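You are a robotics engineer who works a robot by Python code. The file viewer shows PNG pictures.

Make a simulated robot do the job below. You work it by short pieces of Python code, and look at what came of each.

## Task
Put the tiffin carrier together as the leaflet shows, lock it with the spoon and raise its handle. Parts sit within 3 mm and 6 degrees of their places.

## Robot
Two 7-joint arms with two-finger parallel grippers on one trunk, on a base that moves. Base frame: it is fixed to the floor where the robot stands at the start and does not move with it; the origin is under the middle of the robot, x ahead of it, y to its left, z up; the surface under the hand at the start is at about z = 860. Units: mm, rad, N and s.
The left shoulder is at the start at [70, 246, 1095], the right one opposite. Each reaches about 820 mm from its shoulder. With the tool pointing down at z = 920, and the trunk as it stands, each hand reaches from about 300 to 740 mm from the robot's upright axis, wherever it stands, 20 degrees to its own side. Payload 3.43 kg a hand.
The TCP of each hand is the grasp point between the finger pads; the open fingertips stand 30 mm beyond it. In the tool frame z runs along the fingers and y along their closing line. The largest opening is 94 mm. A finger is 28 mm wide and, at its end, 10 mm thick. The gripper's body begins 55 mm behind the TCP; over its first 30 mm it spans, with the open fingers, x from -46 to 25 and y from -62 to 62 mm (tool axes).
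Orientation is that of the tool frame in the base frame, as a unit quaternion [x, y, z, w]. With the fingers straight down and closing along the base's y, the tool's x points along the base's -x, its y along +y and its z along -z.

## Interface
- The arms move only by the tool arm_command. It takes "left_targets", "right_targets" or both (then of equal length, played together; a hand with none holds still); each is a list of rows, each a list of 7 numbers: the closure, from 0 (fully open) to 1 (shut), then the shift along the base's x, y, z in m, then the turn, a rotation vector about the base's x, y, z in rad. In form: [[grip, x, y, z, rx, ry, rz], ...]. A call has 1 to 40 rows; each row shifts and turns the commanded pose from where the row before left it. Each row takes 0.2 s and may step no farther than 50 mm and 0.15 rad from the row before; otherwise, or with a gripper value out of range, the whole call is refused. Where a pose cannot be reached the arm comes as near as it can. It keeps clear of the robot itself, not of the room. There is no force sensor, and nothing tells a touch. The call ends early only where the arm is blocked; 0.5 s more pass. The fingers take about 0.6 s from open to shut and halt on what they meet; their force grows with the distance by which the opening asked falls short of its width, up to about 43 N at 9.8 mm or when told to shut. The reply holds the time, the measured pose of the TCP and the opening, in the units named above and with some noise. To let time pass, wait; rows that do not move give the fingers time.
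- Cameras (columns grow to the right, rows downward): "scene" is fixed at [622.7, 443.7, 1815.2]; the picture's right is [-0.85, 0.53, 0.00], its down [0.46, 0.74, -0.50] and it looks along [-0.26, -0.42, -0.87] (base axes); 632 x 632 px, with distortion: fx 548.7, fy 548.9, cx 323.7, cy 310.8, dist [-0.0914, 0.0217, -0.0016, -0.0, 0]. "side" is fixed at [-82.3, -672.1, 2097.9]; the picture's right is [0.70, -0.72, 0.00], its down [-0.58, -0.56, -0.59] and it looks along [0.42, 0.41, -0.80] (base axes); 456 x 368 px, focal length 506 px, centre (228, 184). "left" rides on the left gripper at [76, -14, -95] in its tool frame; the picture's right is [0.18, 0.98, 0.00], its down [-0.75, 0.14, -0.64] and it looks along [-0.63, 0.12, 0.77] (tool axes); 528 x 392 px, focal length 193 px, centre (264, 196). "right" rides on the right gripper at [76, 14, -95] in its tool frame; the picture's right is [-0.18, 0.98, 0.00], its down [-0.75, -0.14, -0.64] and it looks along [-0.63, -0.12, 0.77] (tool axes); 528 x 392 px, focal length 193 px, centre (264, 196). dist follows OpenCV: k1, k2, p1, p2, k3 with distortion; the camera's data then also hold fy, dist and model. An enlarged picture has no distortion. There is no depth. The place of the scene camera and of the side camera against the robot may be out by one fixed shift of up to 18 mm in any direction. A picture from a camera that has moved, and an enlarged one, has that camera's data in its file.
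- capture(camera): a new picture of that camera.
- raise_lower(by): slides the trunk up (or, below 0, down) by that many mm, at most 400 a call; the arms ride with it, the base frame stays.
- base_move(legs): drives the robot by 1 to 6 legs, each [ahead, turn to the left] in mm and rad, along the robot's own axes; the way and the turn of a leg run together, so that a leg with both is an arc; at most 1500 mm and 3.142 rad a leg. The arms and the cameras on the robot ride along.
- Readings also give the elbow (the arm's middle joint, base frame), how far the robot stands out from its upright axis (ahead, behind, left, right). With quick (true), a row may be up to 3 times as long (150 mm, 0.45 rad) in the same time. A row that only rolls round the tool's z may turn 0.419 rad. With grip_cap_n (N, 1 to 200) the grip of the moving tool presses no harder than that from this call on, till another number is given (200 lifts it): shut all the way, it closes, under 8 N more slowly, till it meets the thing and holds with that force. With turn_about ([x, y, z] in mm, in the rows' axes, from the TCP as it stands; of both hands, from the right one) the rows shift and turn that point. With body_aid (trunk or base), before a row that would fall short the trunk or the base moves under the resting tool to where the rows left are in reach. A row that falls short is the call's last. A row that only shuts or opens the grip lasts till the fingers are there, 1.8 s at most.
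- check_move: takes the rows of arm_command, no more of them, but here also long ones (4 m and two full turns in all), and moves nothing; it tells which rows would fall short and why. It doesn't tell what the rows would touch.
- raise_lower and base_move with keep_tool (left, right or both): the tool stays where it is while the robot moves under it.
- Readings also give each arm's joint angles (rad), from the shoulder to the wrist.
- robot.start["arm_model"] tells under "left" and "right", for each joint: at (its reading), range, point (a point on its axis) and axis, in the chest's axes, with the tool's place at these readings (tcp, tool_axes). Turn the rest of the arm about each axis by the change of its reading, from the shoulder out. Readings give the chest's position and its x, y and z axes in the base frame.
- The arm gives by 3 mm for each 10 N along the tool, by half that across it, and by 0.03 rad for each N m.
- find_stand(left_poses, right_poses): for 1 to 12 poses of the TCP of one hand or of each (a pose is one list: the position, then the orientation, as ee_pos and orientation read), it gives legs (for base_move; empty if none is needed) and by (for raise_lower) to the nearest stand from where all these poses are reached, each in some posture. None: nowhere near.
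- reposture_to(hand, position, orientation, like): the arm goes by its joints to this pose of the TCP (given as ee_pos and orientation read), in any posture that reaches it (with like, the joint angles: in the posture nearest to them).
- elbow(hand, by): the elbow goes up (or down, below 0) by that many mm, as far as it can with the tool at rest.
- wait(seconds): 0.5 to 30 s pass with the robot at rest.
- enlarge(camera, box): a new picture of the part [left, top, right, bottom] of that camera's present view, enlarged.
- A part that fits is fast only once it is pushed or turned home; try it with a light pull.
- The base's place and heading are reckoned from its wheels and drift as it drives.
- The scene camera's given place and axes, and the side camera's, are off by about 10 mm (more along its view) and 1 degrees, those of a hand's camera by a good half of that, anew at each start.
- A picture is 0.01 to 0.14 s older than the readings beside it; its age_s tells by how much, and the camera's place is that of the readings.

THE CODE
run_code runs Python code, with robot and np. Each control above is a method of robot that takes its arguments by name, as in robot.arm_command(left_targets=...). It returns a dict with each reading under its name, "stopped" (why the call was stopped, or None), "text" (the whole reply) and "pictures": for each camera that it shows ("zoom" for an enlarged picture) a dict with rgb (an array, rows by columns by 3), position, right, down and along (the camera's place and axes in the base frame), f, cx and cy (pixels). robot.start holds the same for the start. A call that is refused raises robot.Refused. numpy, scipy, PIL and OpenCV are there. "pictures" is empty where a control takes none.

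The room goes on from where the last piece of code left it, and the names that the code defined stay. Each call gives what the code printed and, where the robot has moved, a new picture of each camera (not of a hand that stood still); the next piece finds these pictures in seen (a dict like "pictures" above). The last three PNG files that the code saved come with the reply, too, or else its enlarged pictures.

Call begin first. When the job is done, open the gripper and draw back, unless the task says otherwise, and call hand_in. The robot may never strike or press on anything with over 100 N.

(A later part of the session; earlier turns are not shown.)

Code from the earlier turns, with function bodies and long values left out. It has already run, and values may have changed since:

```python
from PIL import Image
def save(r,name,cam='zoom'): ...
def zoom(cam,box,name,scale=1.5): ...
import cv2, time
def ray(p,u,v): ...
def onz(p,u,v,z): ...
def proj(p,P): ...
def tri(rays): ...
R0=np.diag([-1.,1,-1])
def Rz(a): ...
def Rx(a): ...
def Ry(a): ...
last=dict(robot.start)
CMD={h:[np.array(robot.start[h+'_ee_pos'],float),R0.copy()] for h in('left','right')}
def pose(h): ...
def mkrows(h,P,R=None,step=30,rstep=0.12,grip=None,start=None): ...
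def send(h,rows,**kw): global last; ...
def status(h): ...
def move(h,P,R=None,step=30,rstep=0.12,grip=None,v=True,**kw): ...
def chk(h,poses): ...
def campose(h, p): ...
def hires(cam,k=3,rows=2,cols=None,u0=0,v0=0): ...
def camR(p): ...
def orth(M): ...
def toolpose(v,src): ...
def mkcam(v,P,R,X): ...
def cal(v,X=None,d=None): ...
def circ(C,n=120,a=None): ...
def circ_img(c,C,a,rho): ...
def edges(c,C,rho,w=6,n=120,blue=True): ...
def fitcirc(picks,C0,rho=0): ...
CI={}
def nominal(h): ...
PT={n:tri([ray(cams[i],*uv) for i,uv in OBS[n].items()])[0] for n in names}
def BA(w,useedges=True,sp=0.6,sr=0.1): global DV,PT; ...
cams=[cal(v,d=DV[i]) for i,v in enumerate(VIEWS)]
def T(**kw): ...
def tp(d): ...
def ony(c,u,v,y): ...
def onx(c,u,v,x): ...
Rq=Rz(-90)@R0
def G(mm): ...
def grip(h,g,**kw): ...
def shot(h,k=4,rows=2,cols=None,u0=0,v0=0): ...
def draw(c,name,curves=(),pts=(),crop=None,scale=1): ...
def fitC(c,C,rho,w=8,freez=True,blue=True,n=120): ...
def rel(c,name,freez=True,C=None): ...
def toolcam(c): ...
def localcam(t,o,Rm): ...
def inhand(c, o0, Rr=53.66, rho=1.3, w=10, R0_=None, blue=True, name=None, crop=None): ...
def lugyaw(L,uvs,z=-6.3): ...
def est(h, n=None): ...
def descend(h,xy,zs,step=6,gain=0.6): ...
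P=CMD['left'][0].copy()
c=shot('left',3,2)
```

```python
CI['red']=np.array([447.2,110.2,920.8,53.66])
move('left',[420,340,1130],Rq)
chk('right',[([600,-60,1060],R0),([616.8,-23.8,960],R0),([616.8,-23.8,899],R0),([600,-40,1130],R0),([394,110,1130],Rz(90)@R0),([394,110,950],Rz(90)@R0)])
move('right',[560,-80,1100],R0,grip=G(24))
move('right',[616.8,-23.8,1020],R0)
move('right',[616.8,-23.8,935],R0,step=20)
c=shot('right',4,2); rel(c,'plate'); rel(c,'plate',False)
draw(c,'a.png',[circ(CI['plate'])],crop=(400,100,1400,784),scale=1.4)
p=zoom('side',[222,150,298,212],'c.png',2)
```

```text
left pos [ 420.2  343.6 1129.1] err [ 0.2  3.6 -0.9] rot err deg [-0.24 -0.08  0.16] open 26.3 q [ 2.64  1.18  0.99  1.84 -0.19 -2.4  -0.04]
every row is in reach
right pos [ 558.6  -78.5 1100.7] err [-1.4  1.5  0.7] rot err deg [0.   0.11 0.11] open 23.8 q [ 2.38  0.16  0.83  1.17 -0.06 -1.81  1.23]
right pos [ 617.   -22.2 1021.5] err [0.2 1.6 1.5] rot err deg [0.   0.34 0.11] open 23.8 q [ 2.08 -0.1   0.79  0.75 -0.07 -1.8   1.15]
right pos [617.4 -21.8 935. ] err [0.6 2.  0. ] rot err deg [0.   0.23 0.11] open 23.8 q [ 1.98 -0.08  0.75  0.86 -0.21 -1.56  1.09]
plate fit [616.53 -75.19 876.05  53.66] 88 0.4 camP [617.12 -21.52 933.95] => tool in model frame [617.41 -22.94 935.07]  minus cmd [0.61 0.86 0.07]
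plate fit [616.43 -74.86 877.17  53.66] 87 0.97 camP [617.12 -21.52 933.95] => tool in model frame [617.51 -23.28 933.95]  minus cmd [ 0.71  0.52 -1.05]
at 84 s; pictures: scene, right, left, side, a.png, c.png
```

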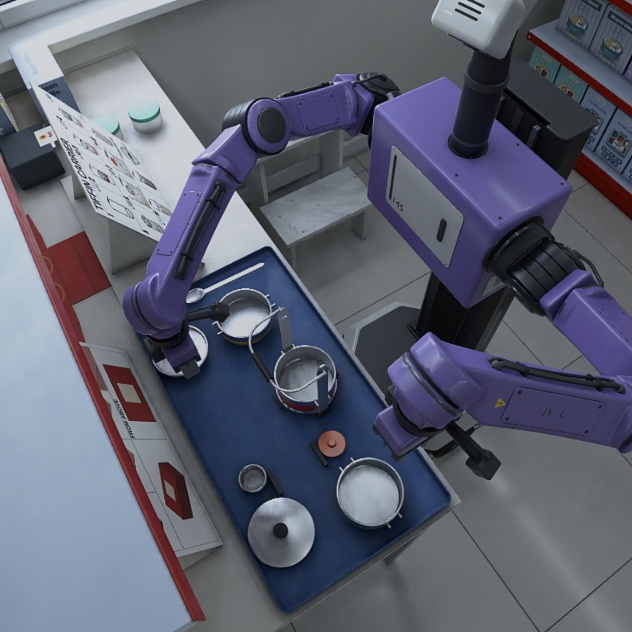

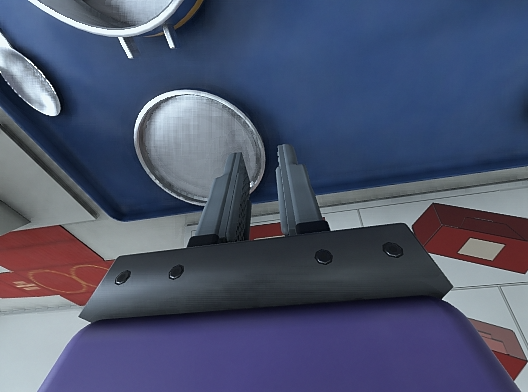

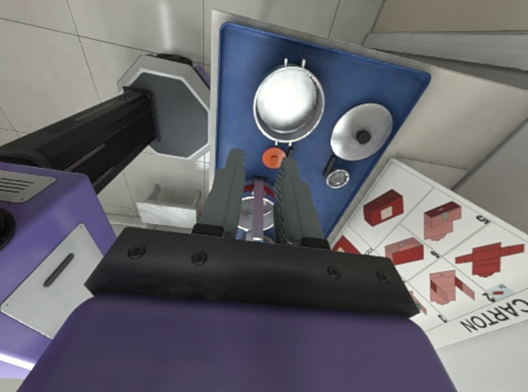

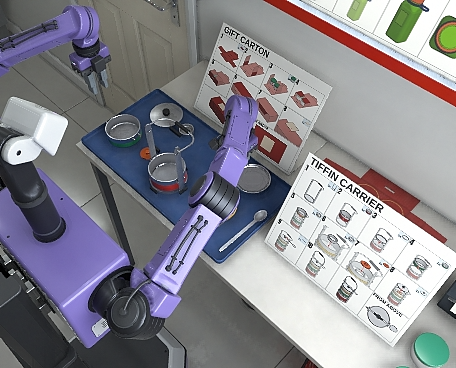

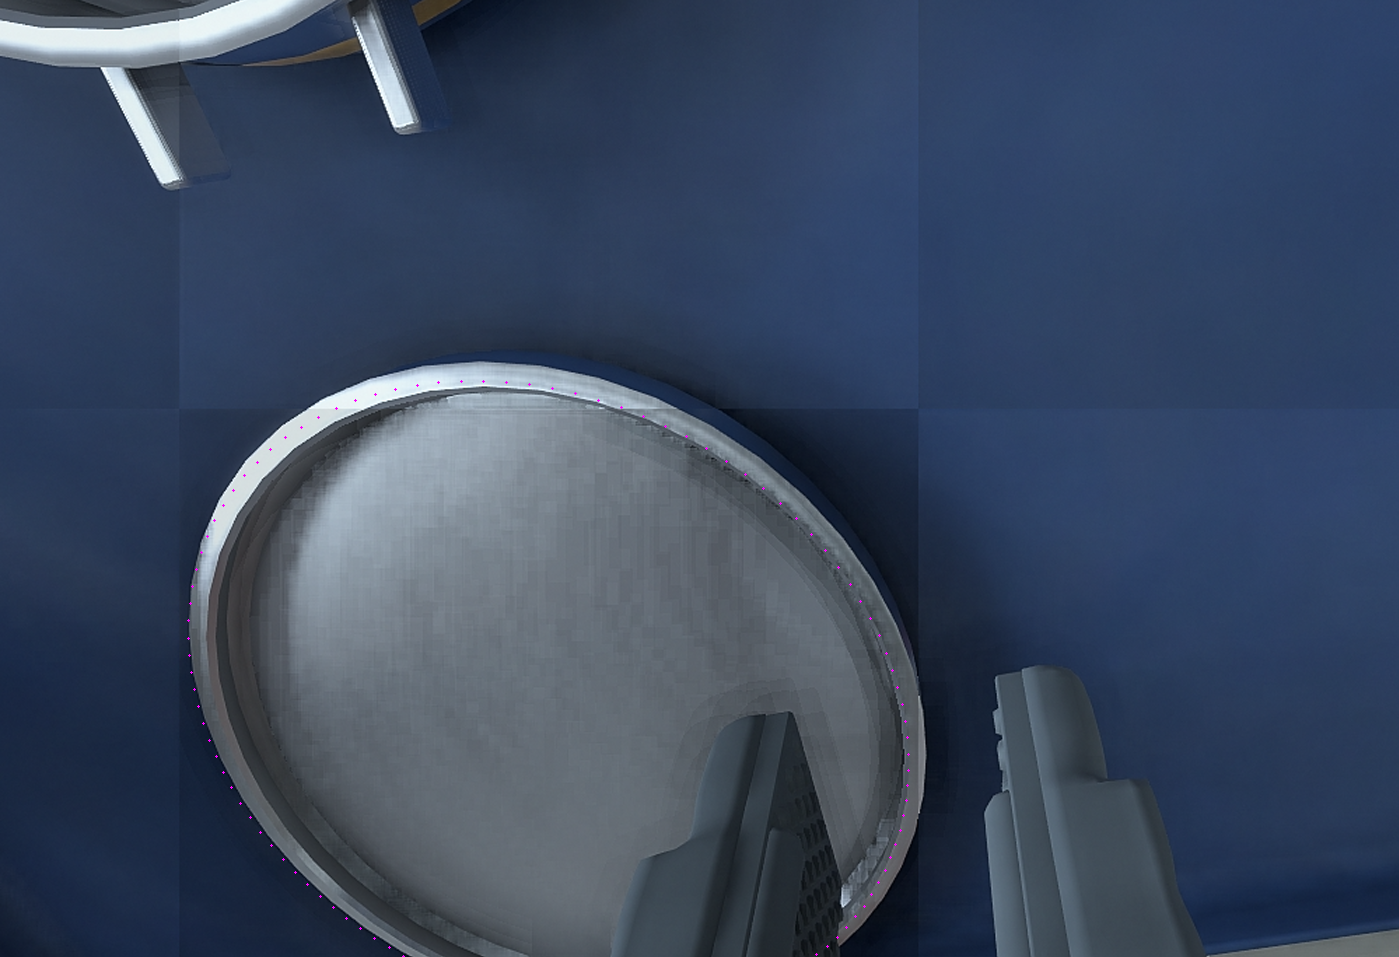

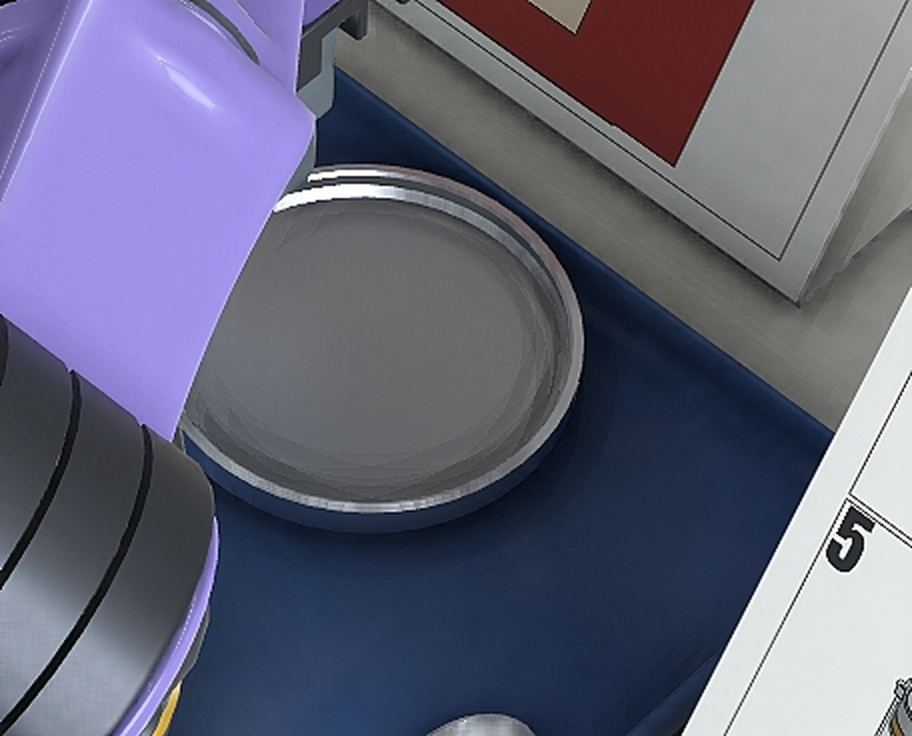

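```python
def profile(c,C,ang,name=None,half=60):
    # image strip along the radial direction with a (r,z) grid drawn
    a=np.radians(ang); P=lambda r,z:[C[0]+r*np.cos(a),C[1]+r*np.sin(a),z]
    u=proj(c,P(51,C[2]-4))[0]; k=8; l,t=int(u[0]-half/2),int(u[1]-half/2)
    im=cv2.resize(np.pad(c['rgb'],((60,60),(60,60),(0,0)))[t+60:t+60+half,l+60:l+60+half],None,fx=k,fy=k,interpolation=cv2.INTER_CUBIC)
    for r,col in((52,(255,0,0)),(48,(0,255,0))):
        for dz in (1.3,-2,-4,-6,-8,-10,-12):
            uu=(proj(c,P(r,C[2]+dz))[0]-[l,t])*k; cv2.circle(im,(int(uu[0]),int(uu[1])),3 if dz!=1.3 else 5,col,-1)
    return im
ims=[]
for i in (3,5,7,9):
    cc=cams[i]; C,_,_=fitC(cc,CI['plate'],1.3,freez=False); d=C[:2]-cc['position'][:2]; ang=np.degrees(np.arctan2(d[1],d[0])); print(i,ang,np.degrees(np.arctan2(np.hypot(*d)+50,cc['position'][2]-877)))
    ims.append(profile(cc,C,ang))
Image.fromarray(np.vstack([np.hstack(ims[:2]),np.hstack(ims[2:])])).save('a.png')
```

```text
3 -3.413188719071725 32.38725311580674
5 48.94111963611305 33.87300891411302
7 -52.34788528045846 40.54007735189459
9 -72.08202337414933 44.48466993593347
at 84 s; pictures: a.png
```

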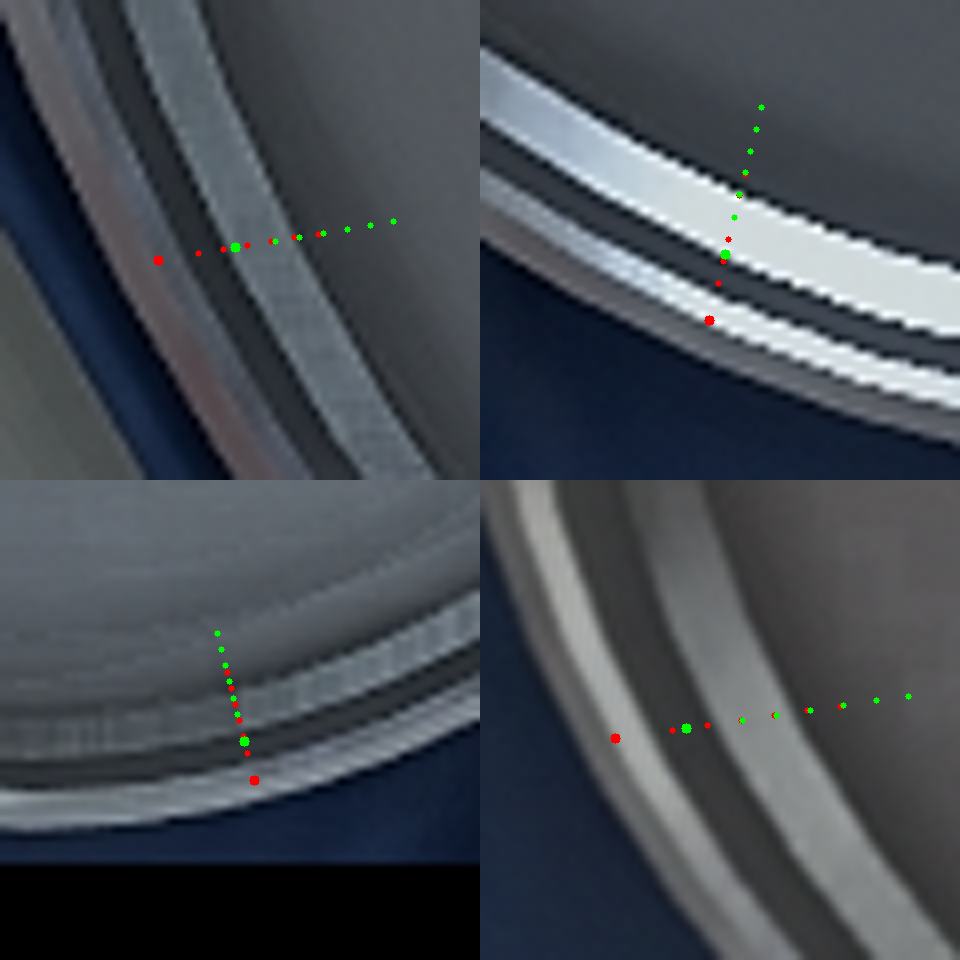

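```python
move('right',[616.2,-24.5,912],R0,step=8)
c=shot('right',4,2,2,132,30); t=rel(c,'plate')
d=np.array([616.8,-24.0,902.0])-t
move('right',CMD['right'][0]+d,R0,step=4)
c=shot('right',4,2,2,132,30); t=rel(c,'plate'); x,L=inhand(c,[0,-52.6,25],name='a.png')
```

```text
right pos [616.8 -22.1 913.6] err [0.6 2.4 1.6] rot err deg [0.   0.23 0.  ] open 23.8 q [ 1.96 -0.09  0.73  0.87 -0.24 -1.5   1.07]
plate fit [616.97 -75.48 877.36  53.66] 73 0.28 camP [616.96 -22.36 912.54] => tool in model frame [616.81 -23.5  912.35]  minus cmd [0.61 1.   0.35]
right pos [618.1 -25.3 902.8] err [ 1.91 -0.3   1.15] rot err deg [0.   0.23 0.11] open 24.0 q [ 1.94 -0.09  0.72  0.87 -0.25 -1.48  1.06]
plate fit [617.69 -76.29 877.6   53.66] 61 0.43 camP [617.96 -24.36 903.31] => tool in model frame [617.09 -24.69 902.88]  minus cmd [0.9  0.31 1.22]
in hand: centre [  0.38 -51.88  25.24] tilt deg (tool x,y) [-0.23  0.18] 92 0.22
at 86 s; pictures: scene, right, side, a.png
```

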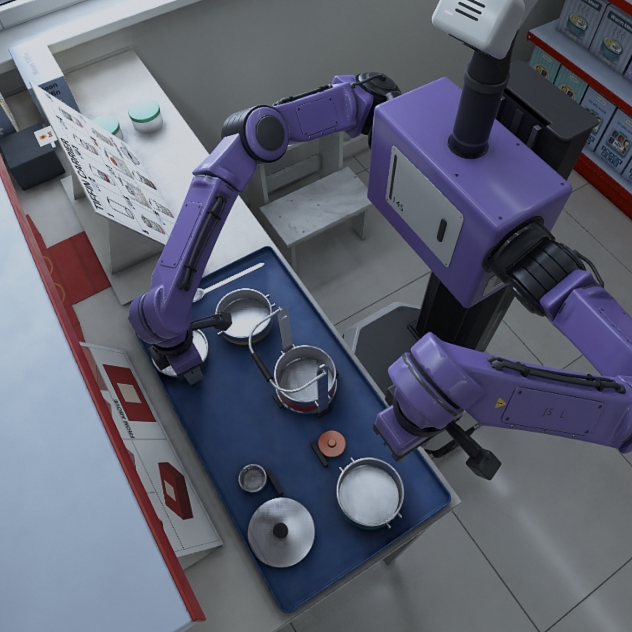

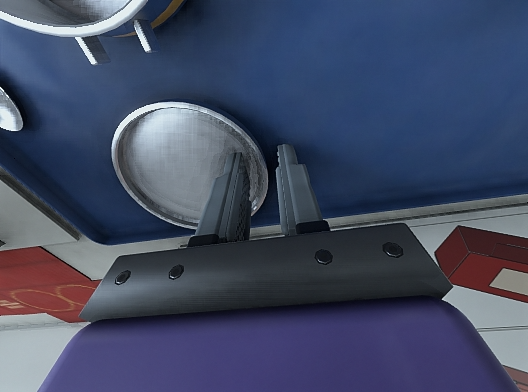

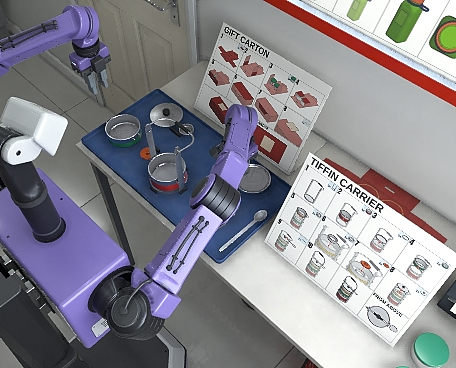

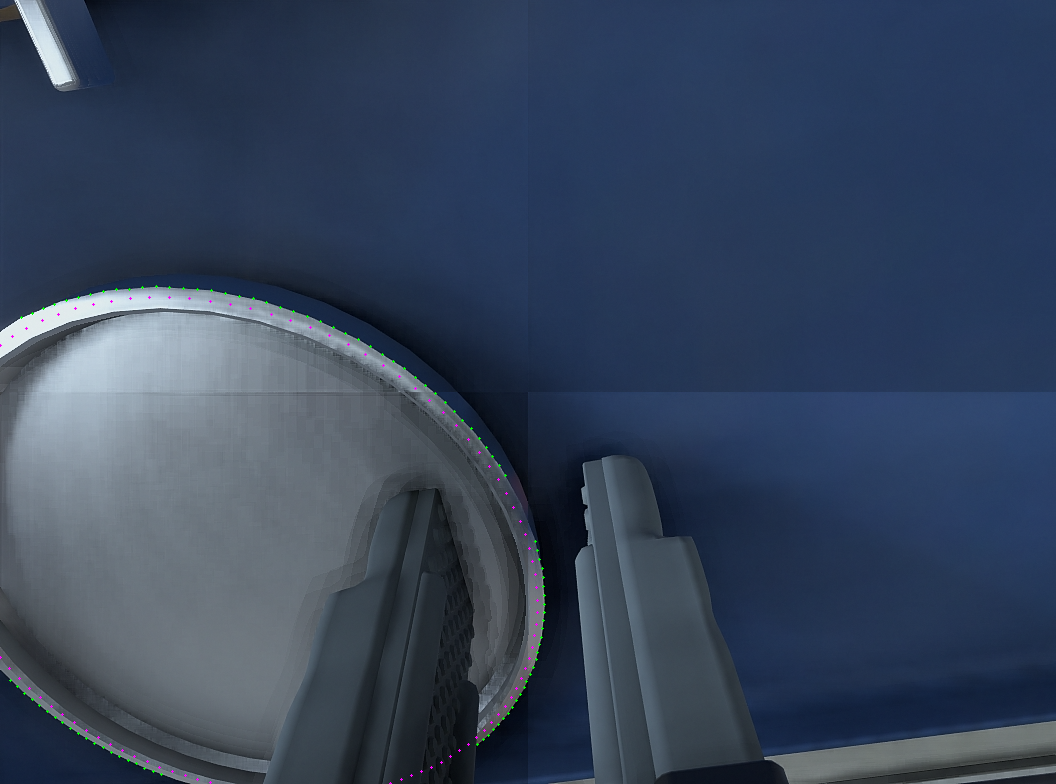

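```python
move('right',CMD['right'][0]+[0,0.6,-1.2],R0)
c=shot('right',4,2,2,100,30); x,L=inhand(c,[0,-52.6,24.5])
grip('right',1.0)
c=shot('right',4,2,2,100,30); x,L=inhand(c,x[:3])
move('right',CMD['right'][0]+[0,0,12],R0,step=4)
c=shot('right',4,2,2,100,30); x,L=inhand(c,x[:3],name='a.png'); print(last['right_opening'])
```

```text
right pos [618.1 -25.2 902.7] err [ 1.91 -0.8   2.25] rot err deg [0.   0.11 0.11] open 24.1 q [ 1.94 -0.09  0.72  0.88 -0.25 -1.48  1.06]
in hand: centre [  0.33 -51.96  25.31] tilt deg (tool x,y) [-0.3   0.14] 136 0.25
opening 4.1
in hand: centre [ -0.75 -52.06  25.28] tilt deg (tool x,y) [-0.45  0.26] 101 0.24
right pos [616.1 -22.9 914.2] err [-0.09  1.5   1.75] rot err deg [0.   0.11 0.  ] open 4.1 q [ 1.96 -0.09  0.73  0.88 -0.23 -1.5   1.07]
in hand: centre [ -0.77 -52.02  25.23] tilt deg (tool x,y) [-0.5   0.26] 103 0.24
4.1
at 88 s; pictures: scene, right, side, a.png
```

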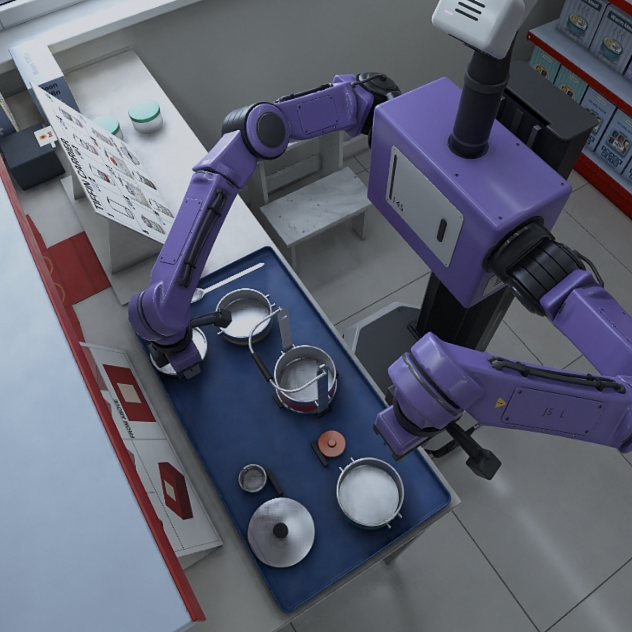

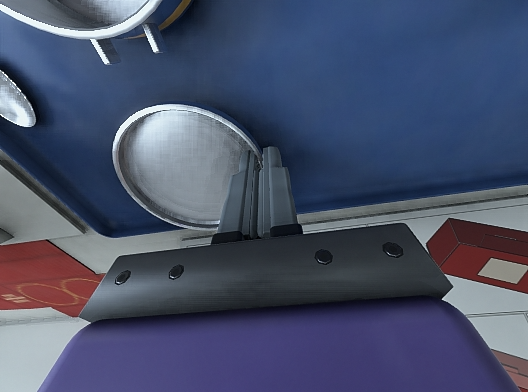

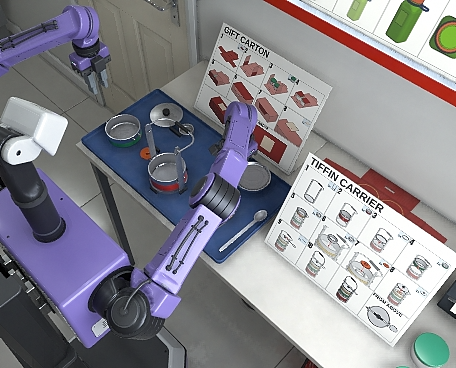

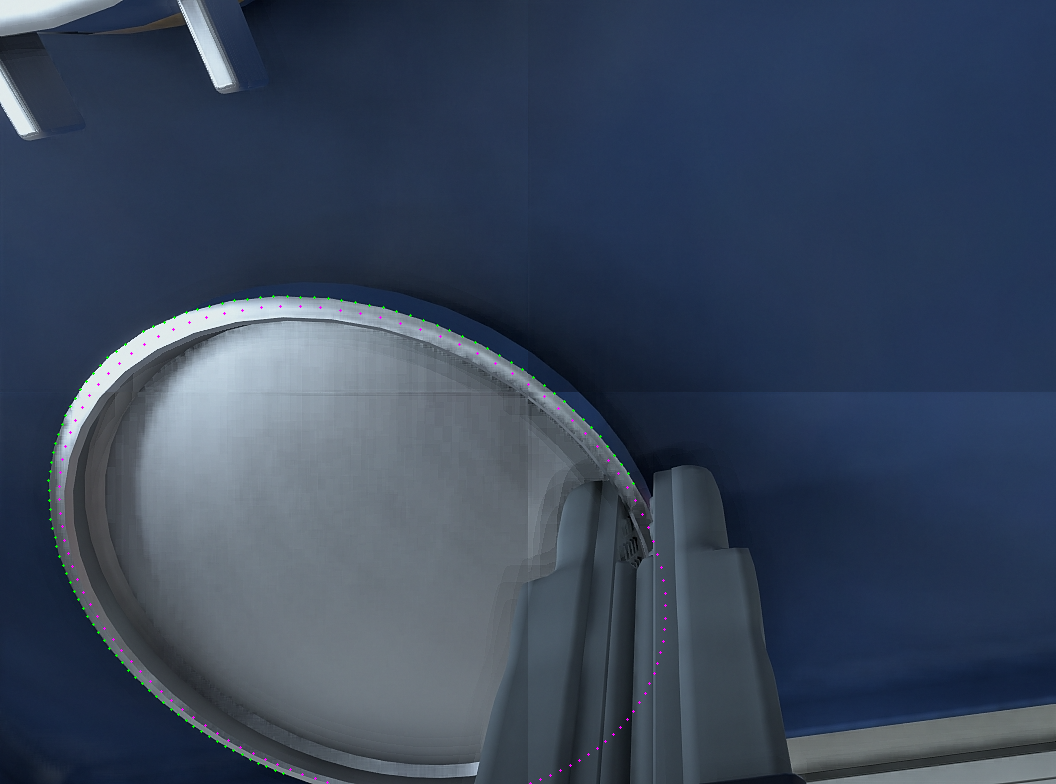

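```python
xp=x.copy()
R9=Rz(90)@R0
move('right',[600,-40,1000],R0,step=20)
move('right',[540,-60,1130],R0,step=25)
move('right',[420,0,1130],R9,step=25)
move('right',[395.1,109.2,1125],R9,step=20)
move('right',[395.1,109.2,1108],R9,step=8)
print(est('right'),last['right_elbow'])
c=shot('right',4,2); x,L=inhand(c,xp[:3],w=4); rel(c,'yellow',False); rel(c,'red',False)
draw(c,'a.png',[circ(CI['red'])],[PT['U1'],PT['U2']],crop=(300,0,1400,784),scale=1.2)
p=zoom('scene',[245,285,355,395],'b.png',1.2)
```

```text
right pos [ 600.1  -38.  1002.1] err [0.1 2.  2.1] rot err deg [0.   0.11 0.  ] open 4.1 q [ 2.15 -0.    0.78  0.99 -0.15 -1.64  1.14]
right pos [ 540.3  -58.4 1132.3] err [0.3 1.6 2.3] rot err deg [0.   0.11 0.  ] open 4.1 q [ 2.44  0.12  0.85  1.16  0.03 -1.88  1.29]
right pos [ 419.9    1.2 1131.3] err [-0.1  1.2  1.3] rot err deg [ 0.    0.   -0.08] open 4.1 q [ 2.36  0.29  1.33  1.56 -0.19 -1.96  0.26]
right pos [ 393.6  111.9 1126. ] err [-1.5  2.7  1. ] rot err deg [ 0.    0.16 -0.08] open 4.1 q [ 2.35 -0.05  1.37  1.31 -0.14 -1.92  0.33]
right pos [ 394.9  110.  1110. ] err [-0.2  0.8  2. ] rot err deg [ 0.    0.16 -0.08] open 4.1 q [ 2.31 -0.04  1.37  1.36 -0.2  -1.88  0.34]
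[ 394.93  110.   1109.48] [287.5, -207.9, 1285.5]
in hand: centre [ -0.4  -51.14  22.8 ] tilt deg (tool x,y) [-1.42 -1.16] 32 0.22
numpy/_core/fromnumeric.py:3860: RuntimeWarning: Mean of empty slice.
  return _methods._mean(a, axis=axis, dtype=dtype,
numpy/_core/_methods.py:144: RuntimeWarning: invalid value encountered in scalar divide
  ret = ret.dtype.type(ret / rcount)
yellow fit [477.68 -69.6  900.99  53.61] 0 nan camP [ 394.97  110.14 1109.37] => tool in model frame [ 394.97  110.14 1109.37]  minus cmd [-0.13  0.94  1.37]
red fit [446.71 109.9  920.8   53.66] 52 0.29 camP [ 394.97  110.14 1109.37] => tool in model frame [ 395.46  110.44 1109.37]  minus cmd [0.36 1.24 1.37]
at 97 s; pictures: scene, right, side, a.png, b.png
```

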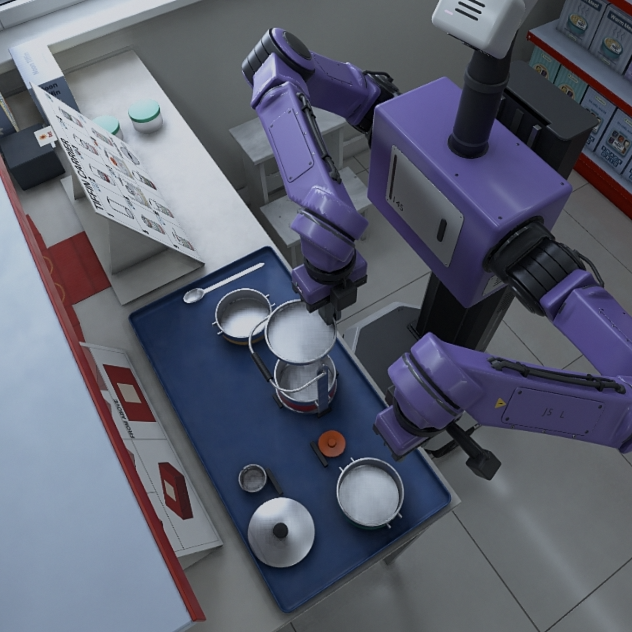

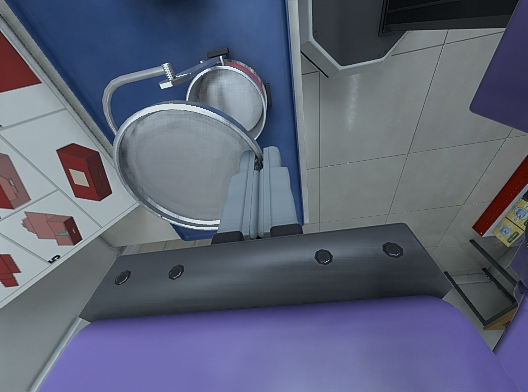

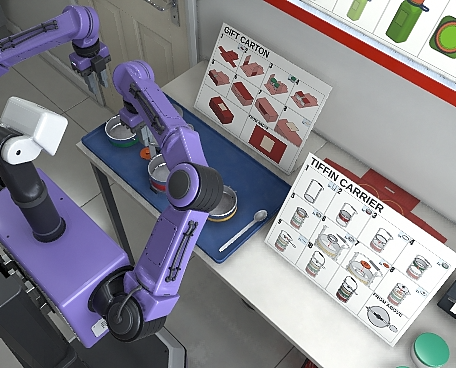

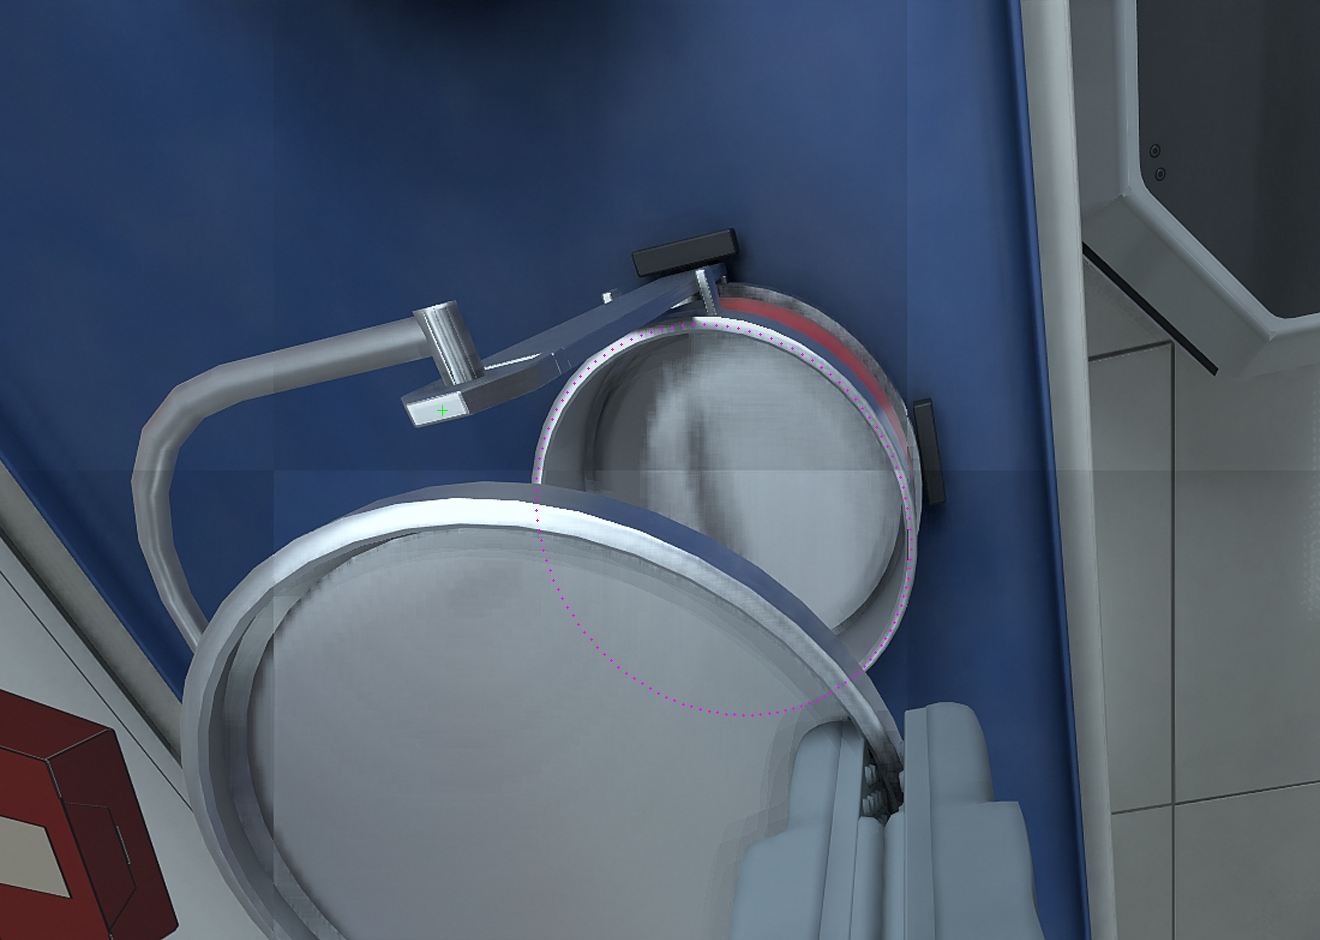

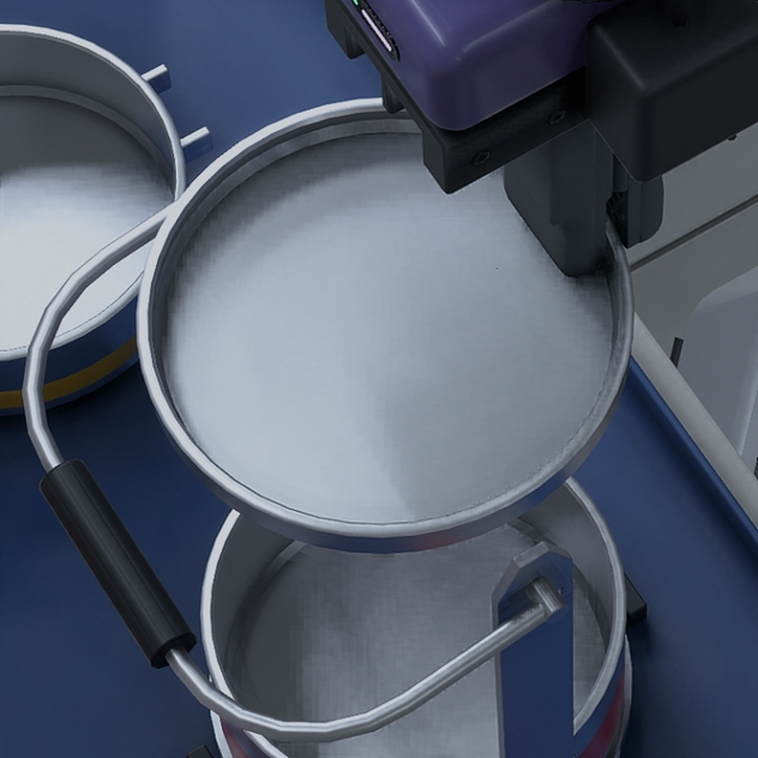

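```python
move('right',[395.0,108.3,1104],R9)
descend('right',(395.1,109.3),[1090,1070,1040,1010,985,972],step=6)
c=shot('right',4,2); x,L=inhand(c,xp[:3],w=4,R0_=xp[3:],blue=False); rel(c,'red',False)
draw(c,'a.png',[circ(CI['red'])],[PT['U1'],PT['U2']],crop=(300,0,1400,784),scale=1.0)
p=zoom('scene',[255,310,365,420],'b.png',1.2); print(last['right_elbow'])
```

```text
right pos [ 395.5  110.  1104.8] err [0.5 1.7 0.8] rot err deg [ 0.    0.16 -0.08] open 4.1 q [ 2.31 -0.03  1.37  1.37 -0.21 -1.87  0.33]
1090 est [ 395.55  110.2  1090.56] cmd [ 394.66  107.97 1090.  ]
1070 est [ 394.76  108.88 1069.9 ] cmd [ 394.39  107.43 1070.  ]
1040 est [ 394.74  109.18 1040.47] cmd [ 394.6   107.68 1040.  ]
1010 est [ 394.36  109.53 1011.2 ] cmd [ 394.81  107.75 1010.  ]
985 est [395.42 108.29 985.14] cmd [395.26 107.62 985.  ]
972 est [394.82 110.38 972.4 ] cmd [395.06 108.22 972.  ]
in hand: centre [ -0.4  -51.09  23.48] tilt deg (tool x,y) [-1.61 -0.15] 87 0.5
red fit [446.87 111.31 920.8   53.66] 19 0.3 camP [394.74 110.71 973.4 ] => tool in model frame [395.07 109.6  973.4 ]  minus cmd [0.01 1.38 1.4 ]
[318.5, -209.7, 1237.8]
at 105 s; pictures: scene, right, side, a.png, b.png
```

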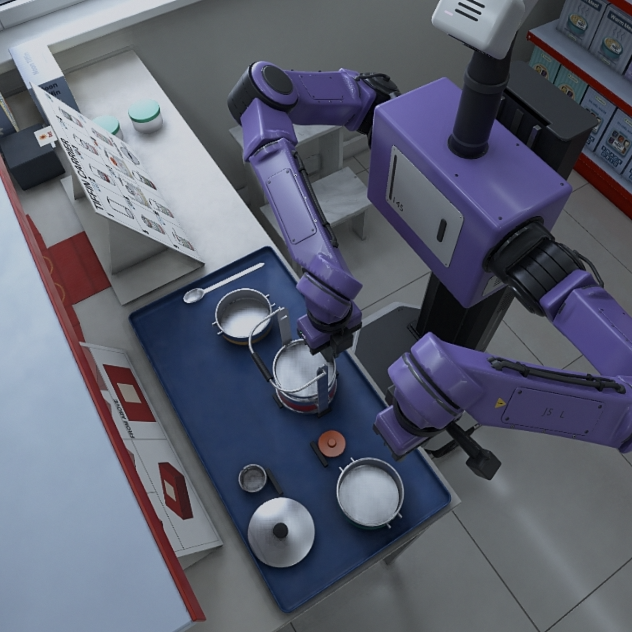

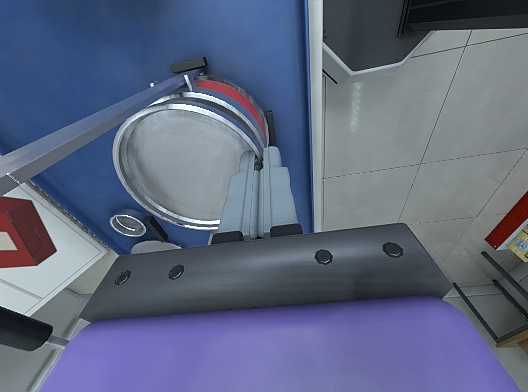

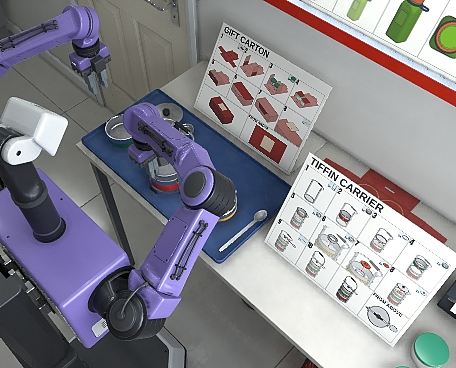

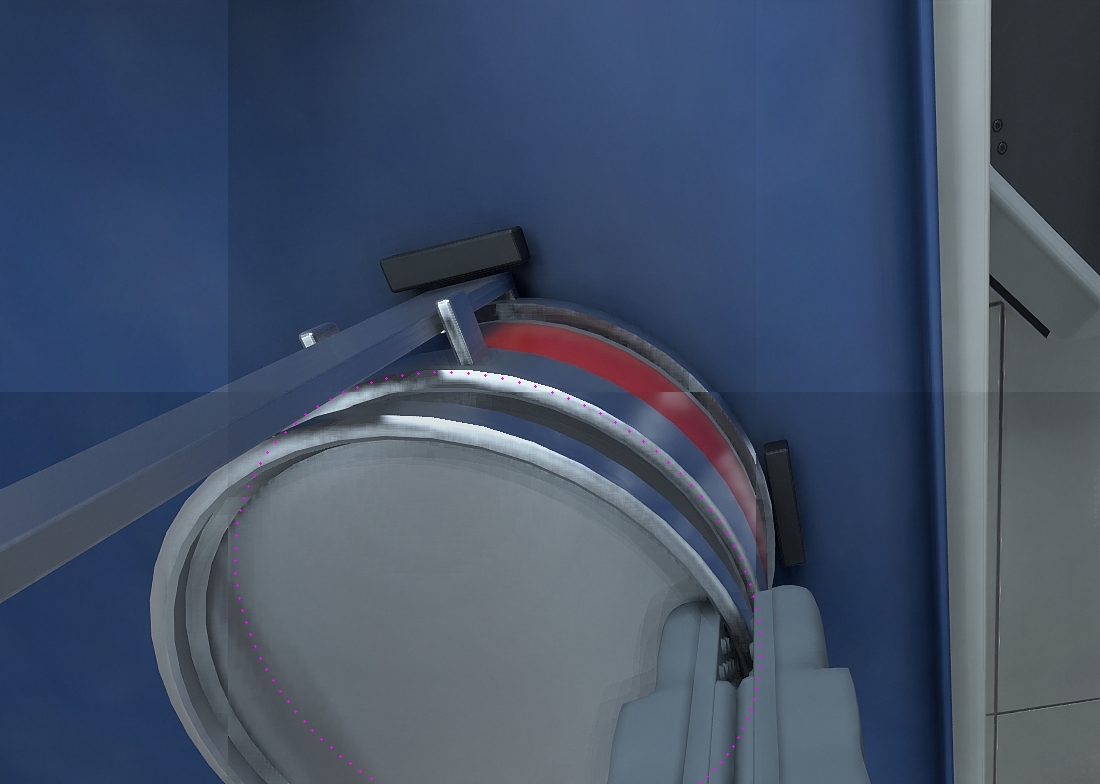

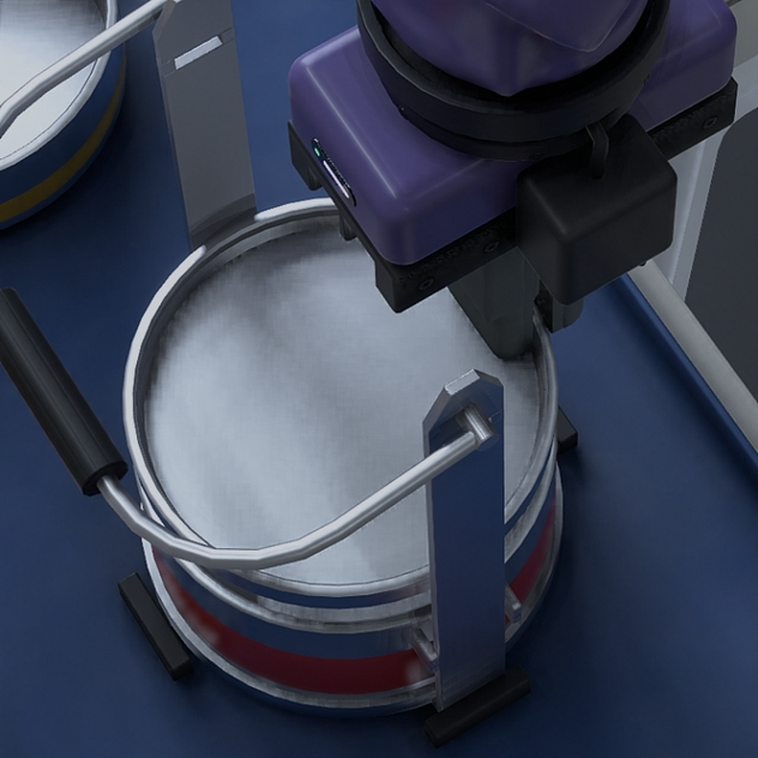

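```python
descend('right',(395.1,109.4),[964,961,958,956],step=3,gain=0.4)
c=shot('right',4,2,3,75,0); x,L=inhand(c,xp[:3],w=4,R0_=xp[3:]); rel(c,'red',False)
draw(c,'a.png',[circ(CI['red'])],[PT['U1'],PT['U2']],crop=(0,100,1100,784),scale=1.0)
p=zoom('scene',[255,310,365,420],'b.png',1.2)
```

```text
964 est [395.19 108.76 964.88] cmd [395.17 107.83 964.  ]
961 est [394.86 109.73 961.84] cmd [395.14 108.09 961.  ]
958 est [394.95 109.04 959.52] cmd [395.24 107.96 958.  ]
956 est [395.31 109.27 957.62] cmd [395.3 108.1 956. ]
in hand: centre [ -1.31 -53.31  28.61] tilt deg (tool x,y) [1.47 1.57] 61 0.47
red fit [448.02 109.55 920.8   53.66] 22 0.41 camP [396.32 108.89 957.94] => tool in model frame [395.5  109.54 957.94]  minus cmd [0.2  1.45 1.94]
at 109 s; pictures: scene, right, side, a.png, b.png
```

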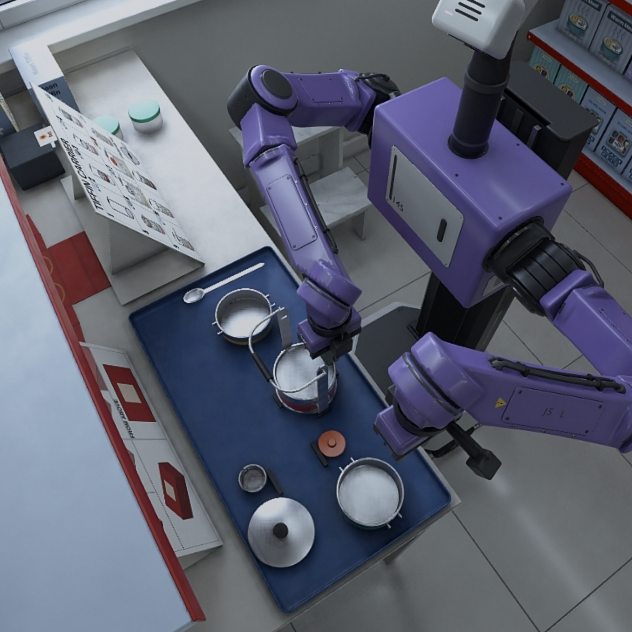

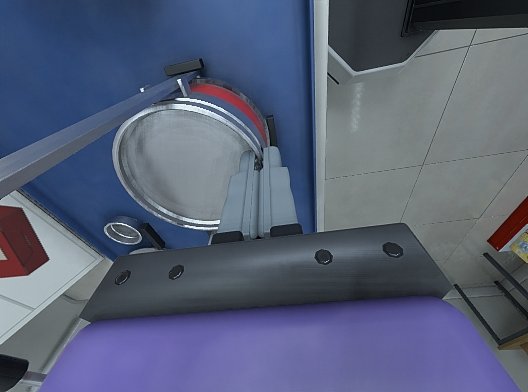

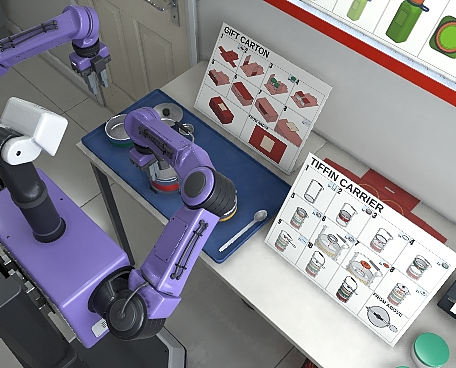

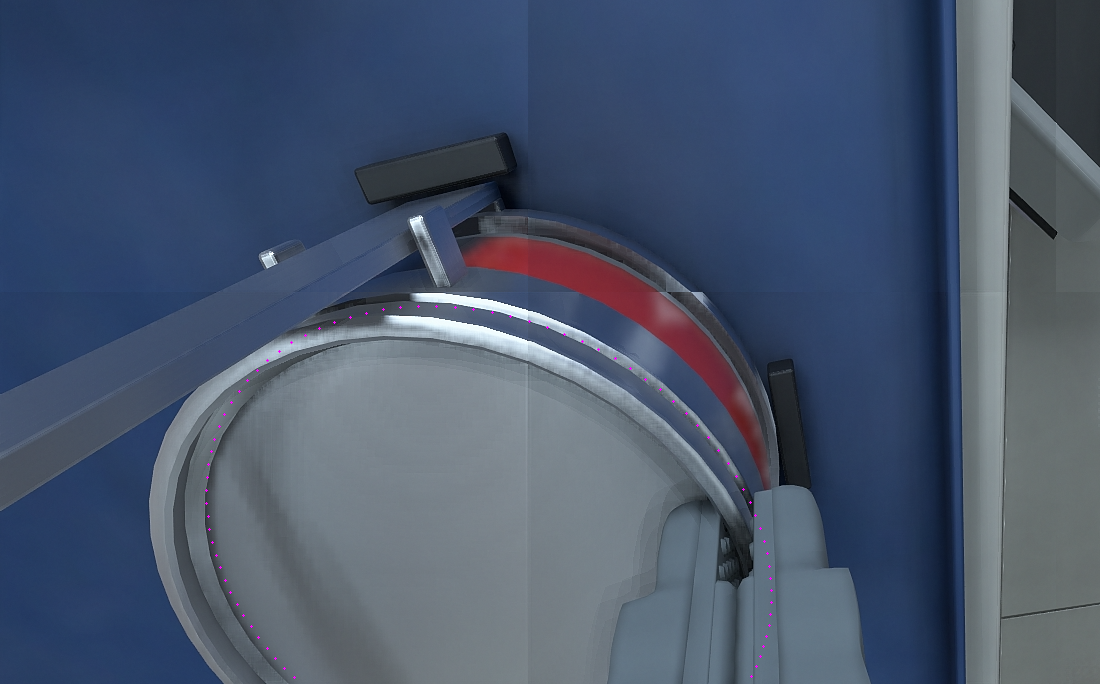

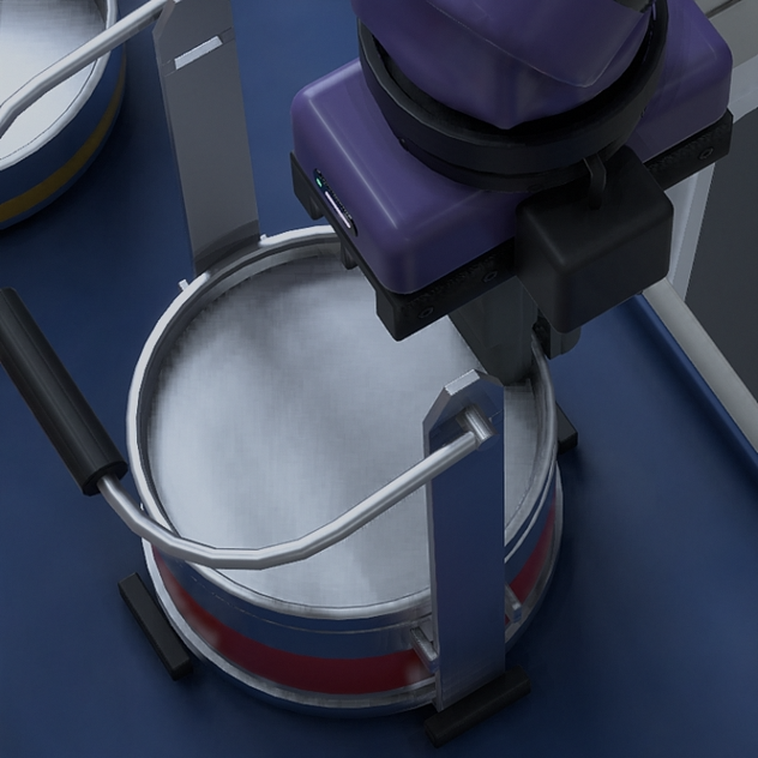

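```python
p1=zoom('scene',[255,310,365,420],'n.png',1.2)
grip('right',G(24))
P=CMD['right'][0].copy()
move('right',[P[0],P[1],990],step=10)
c=shot('right',4,2,3,75,0); print(fitC(c,[447.2,110.2,932.5,53.66],1.3),toolpose(c['v'],'cam')[0])
draw(c,'a.png',[circ([447.2,110.2,932.5,53.66])],crop=(0,100,1100,784),scale=1.0)
move('right',[P[0],P[1],1120],step=25)
move('right',[470,-150,1130],R0)
p=zoom('scene',[255,310,365,420],'b.png',1.2)
p=zoom('side',[130,135,206,197],'c.png',2)
```

```text
opening 23.9
right pos [396.4 110.3 990.2] err [1.1 2.2 0.2] rot err deg [-0.   -0.16  0.  ] open 23.9 q [ 2.15 -0.02  1.27  1.55 -0.5  -1.58  0.3 ]
(array([446.85, 110.3 , 931.66,  53.66]), 48, 0.2282105132574884) [394.08 109.27 990.19]
right pos [ 395.6  110.4 1121.3] err [0.3 2.3 1.3] rot err deg [-0.   -0.16  0.  ] open 23.9 q [ 2.33 -0.04  1.38  1.33 -0.17 -1.91  0.34]
right pos [ 470.  -148.3 1130.3] err [0.  1.7 0.3] rot err deg [ 0.23  0.11 -0.23] open 23.9 q [ 2.69  0.46  0.77  1.65 -0.08 -1.78  1.28]
at 115 s; pictures: scene, right, side, a.png, b.png, c.png
```

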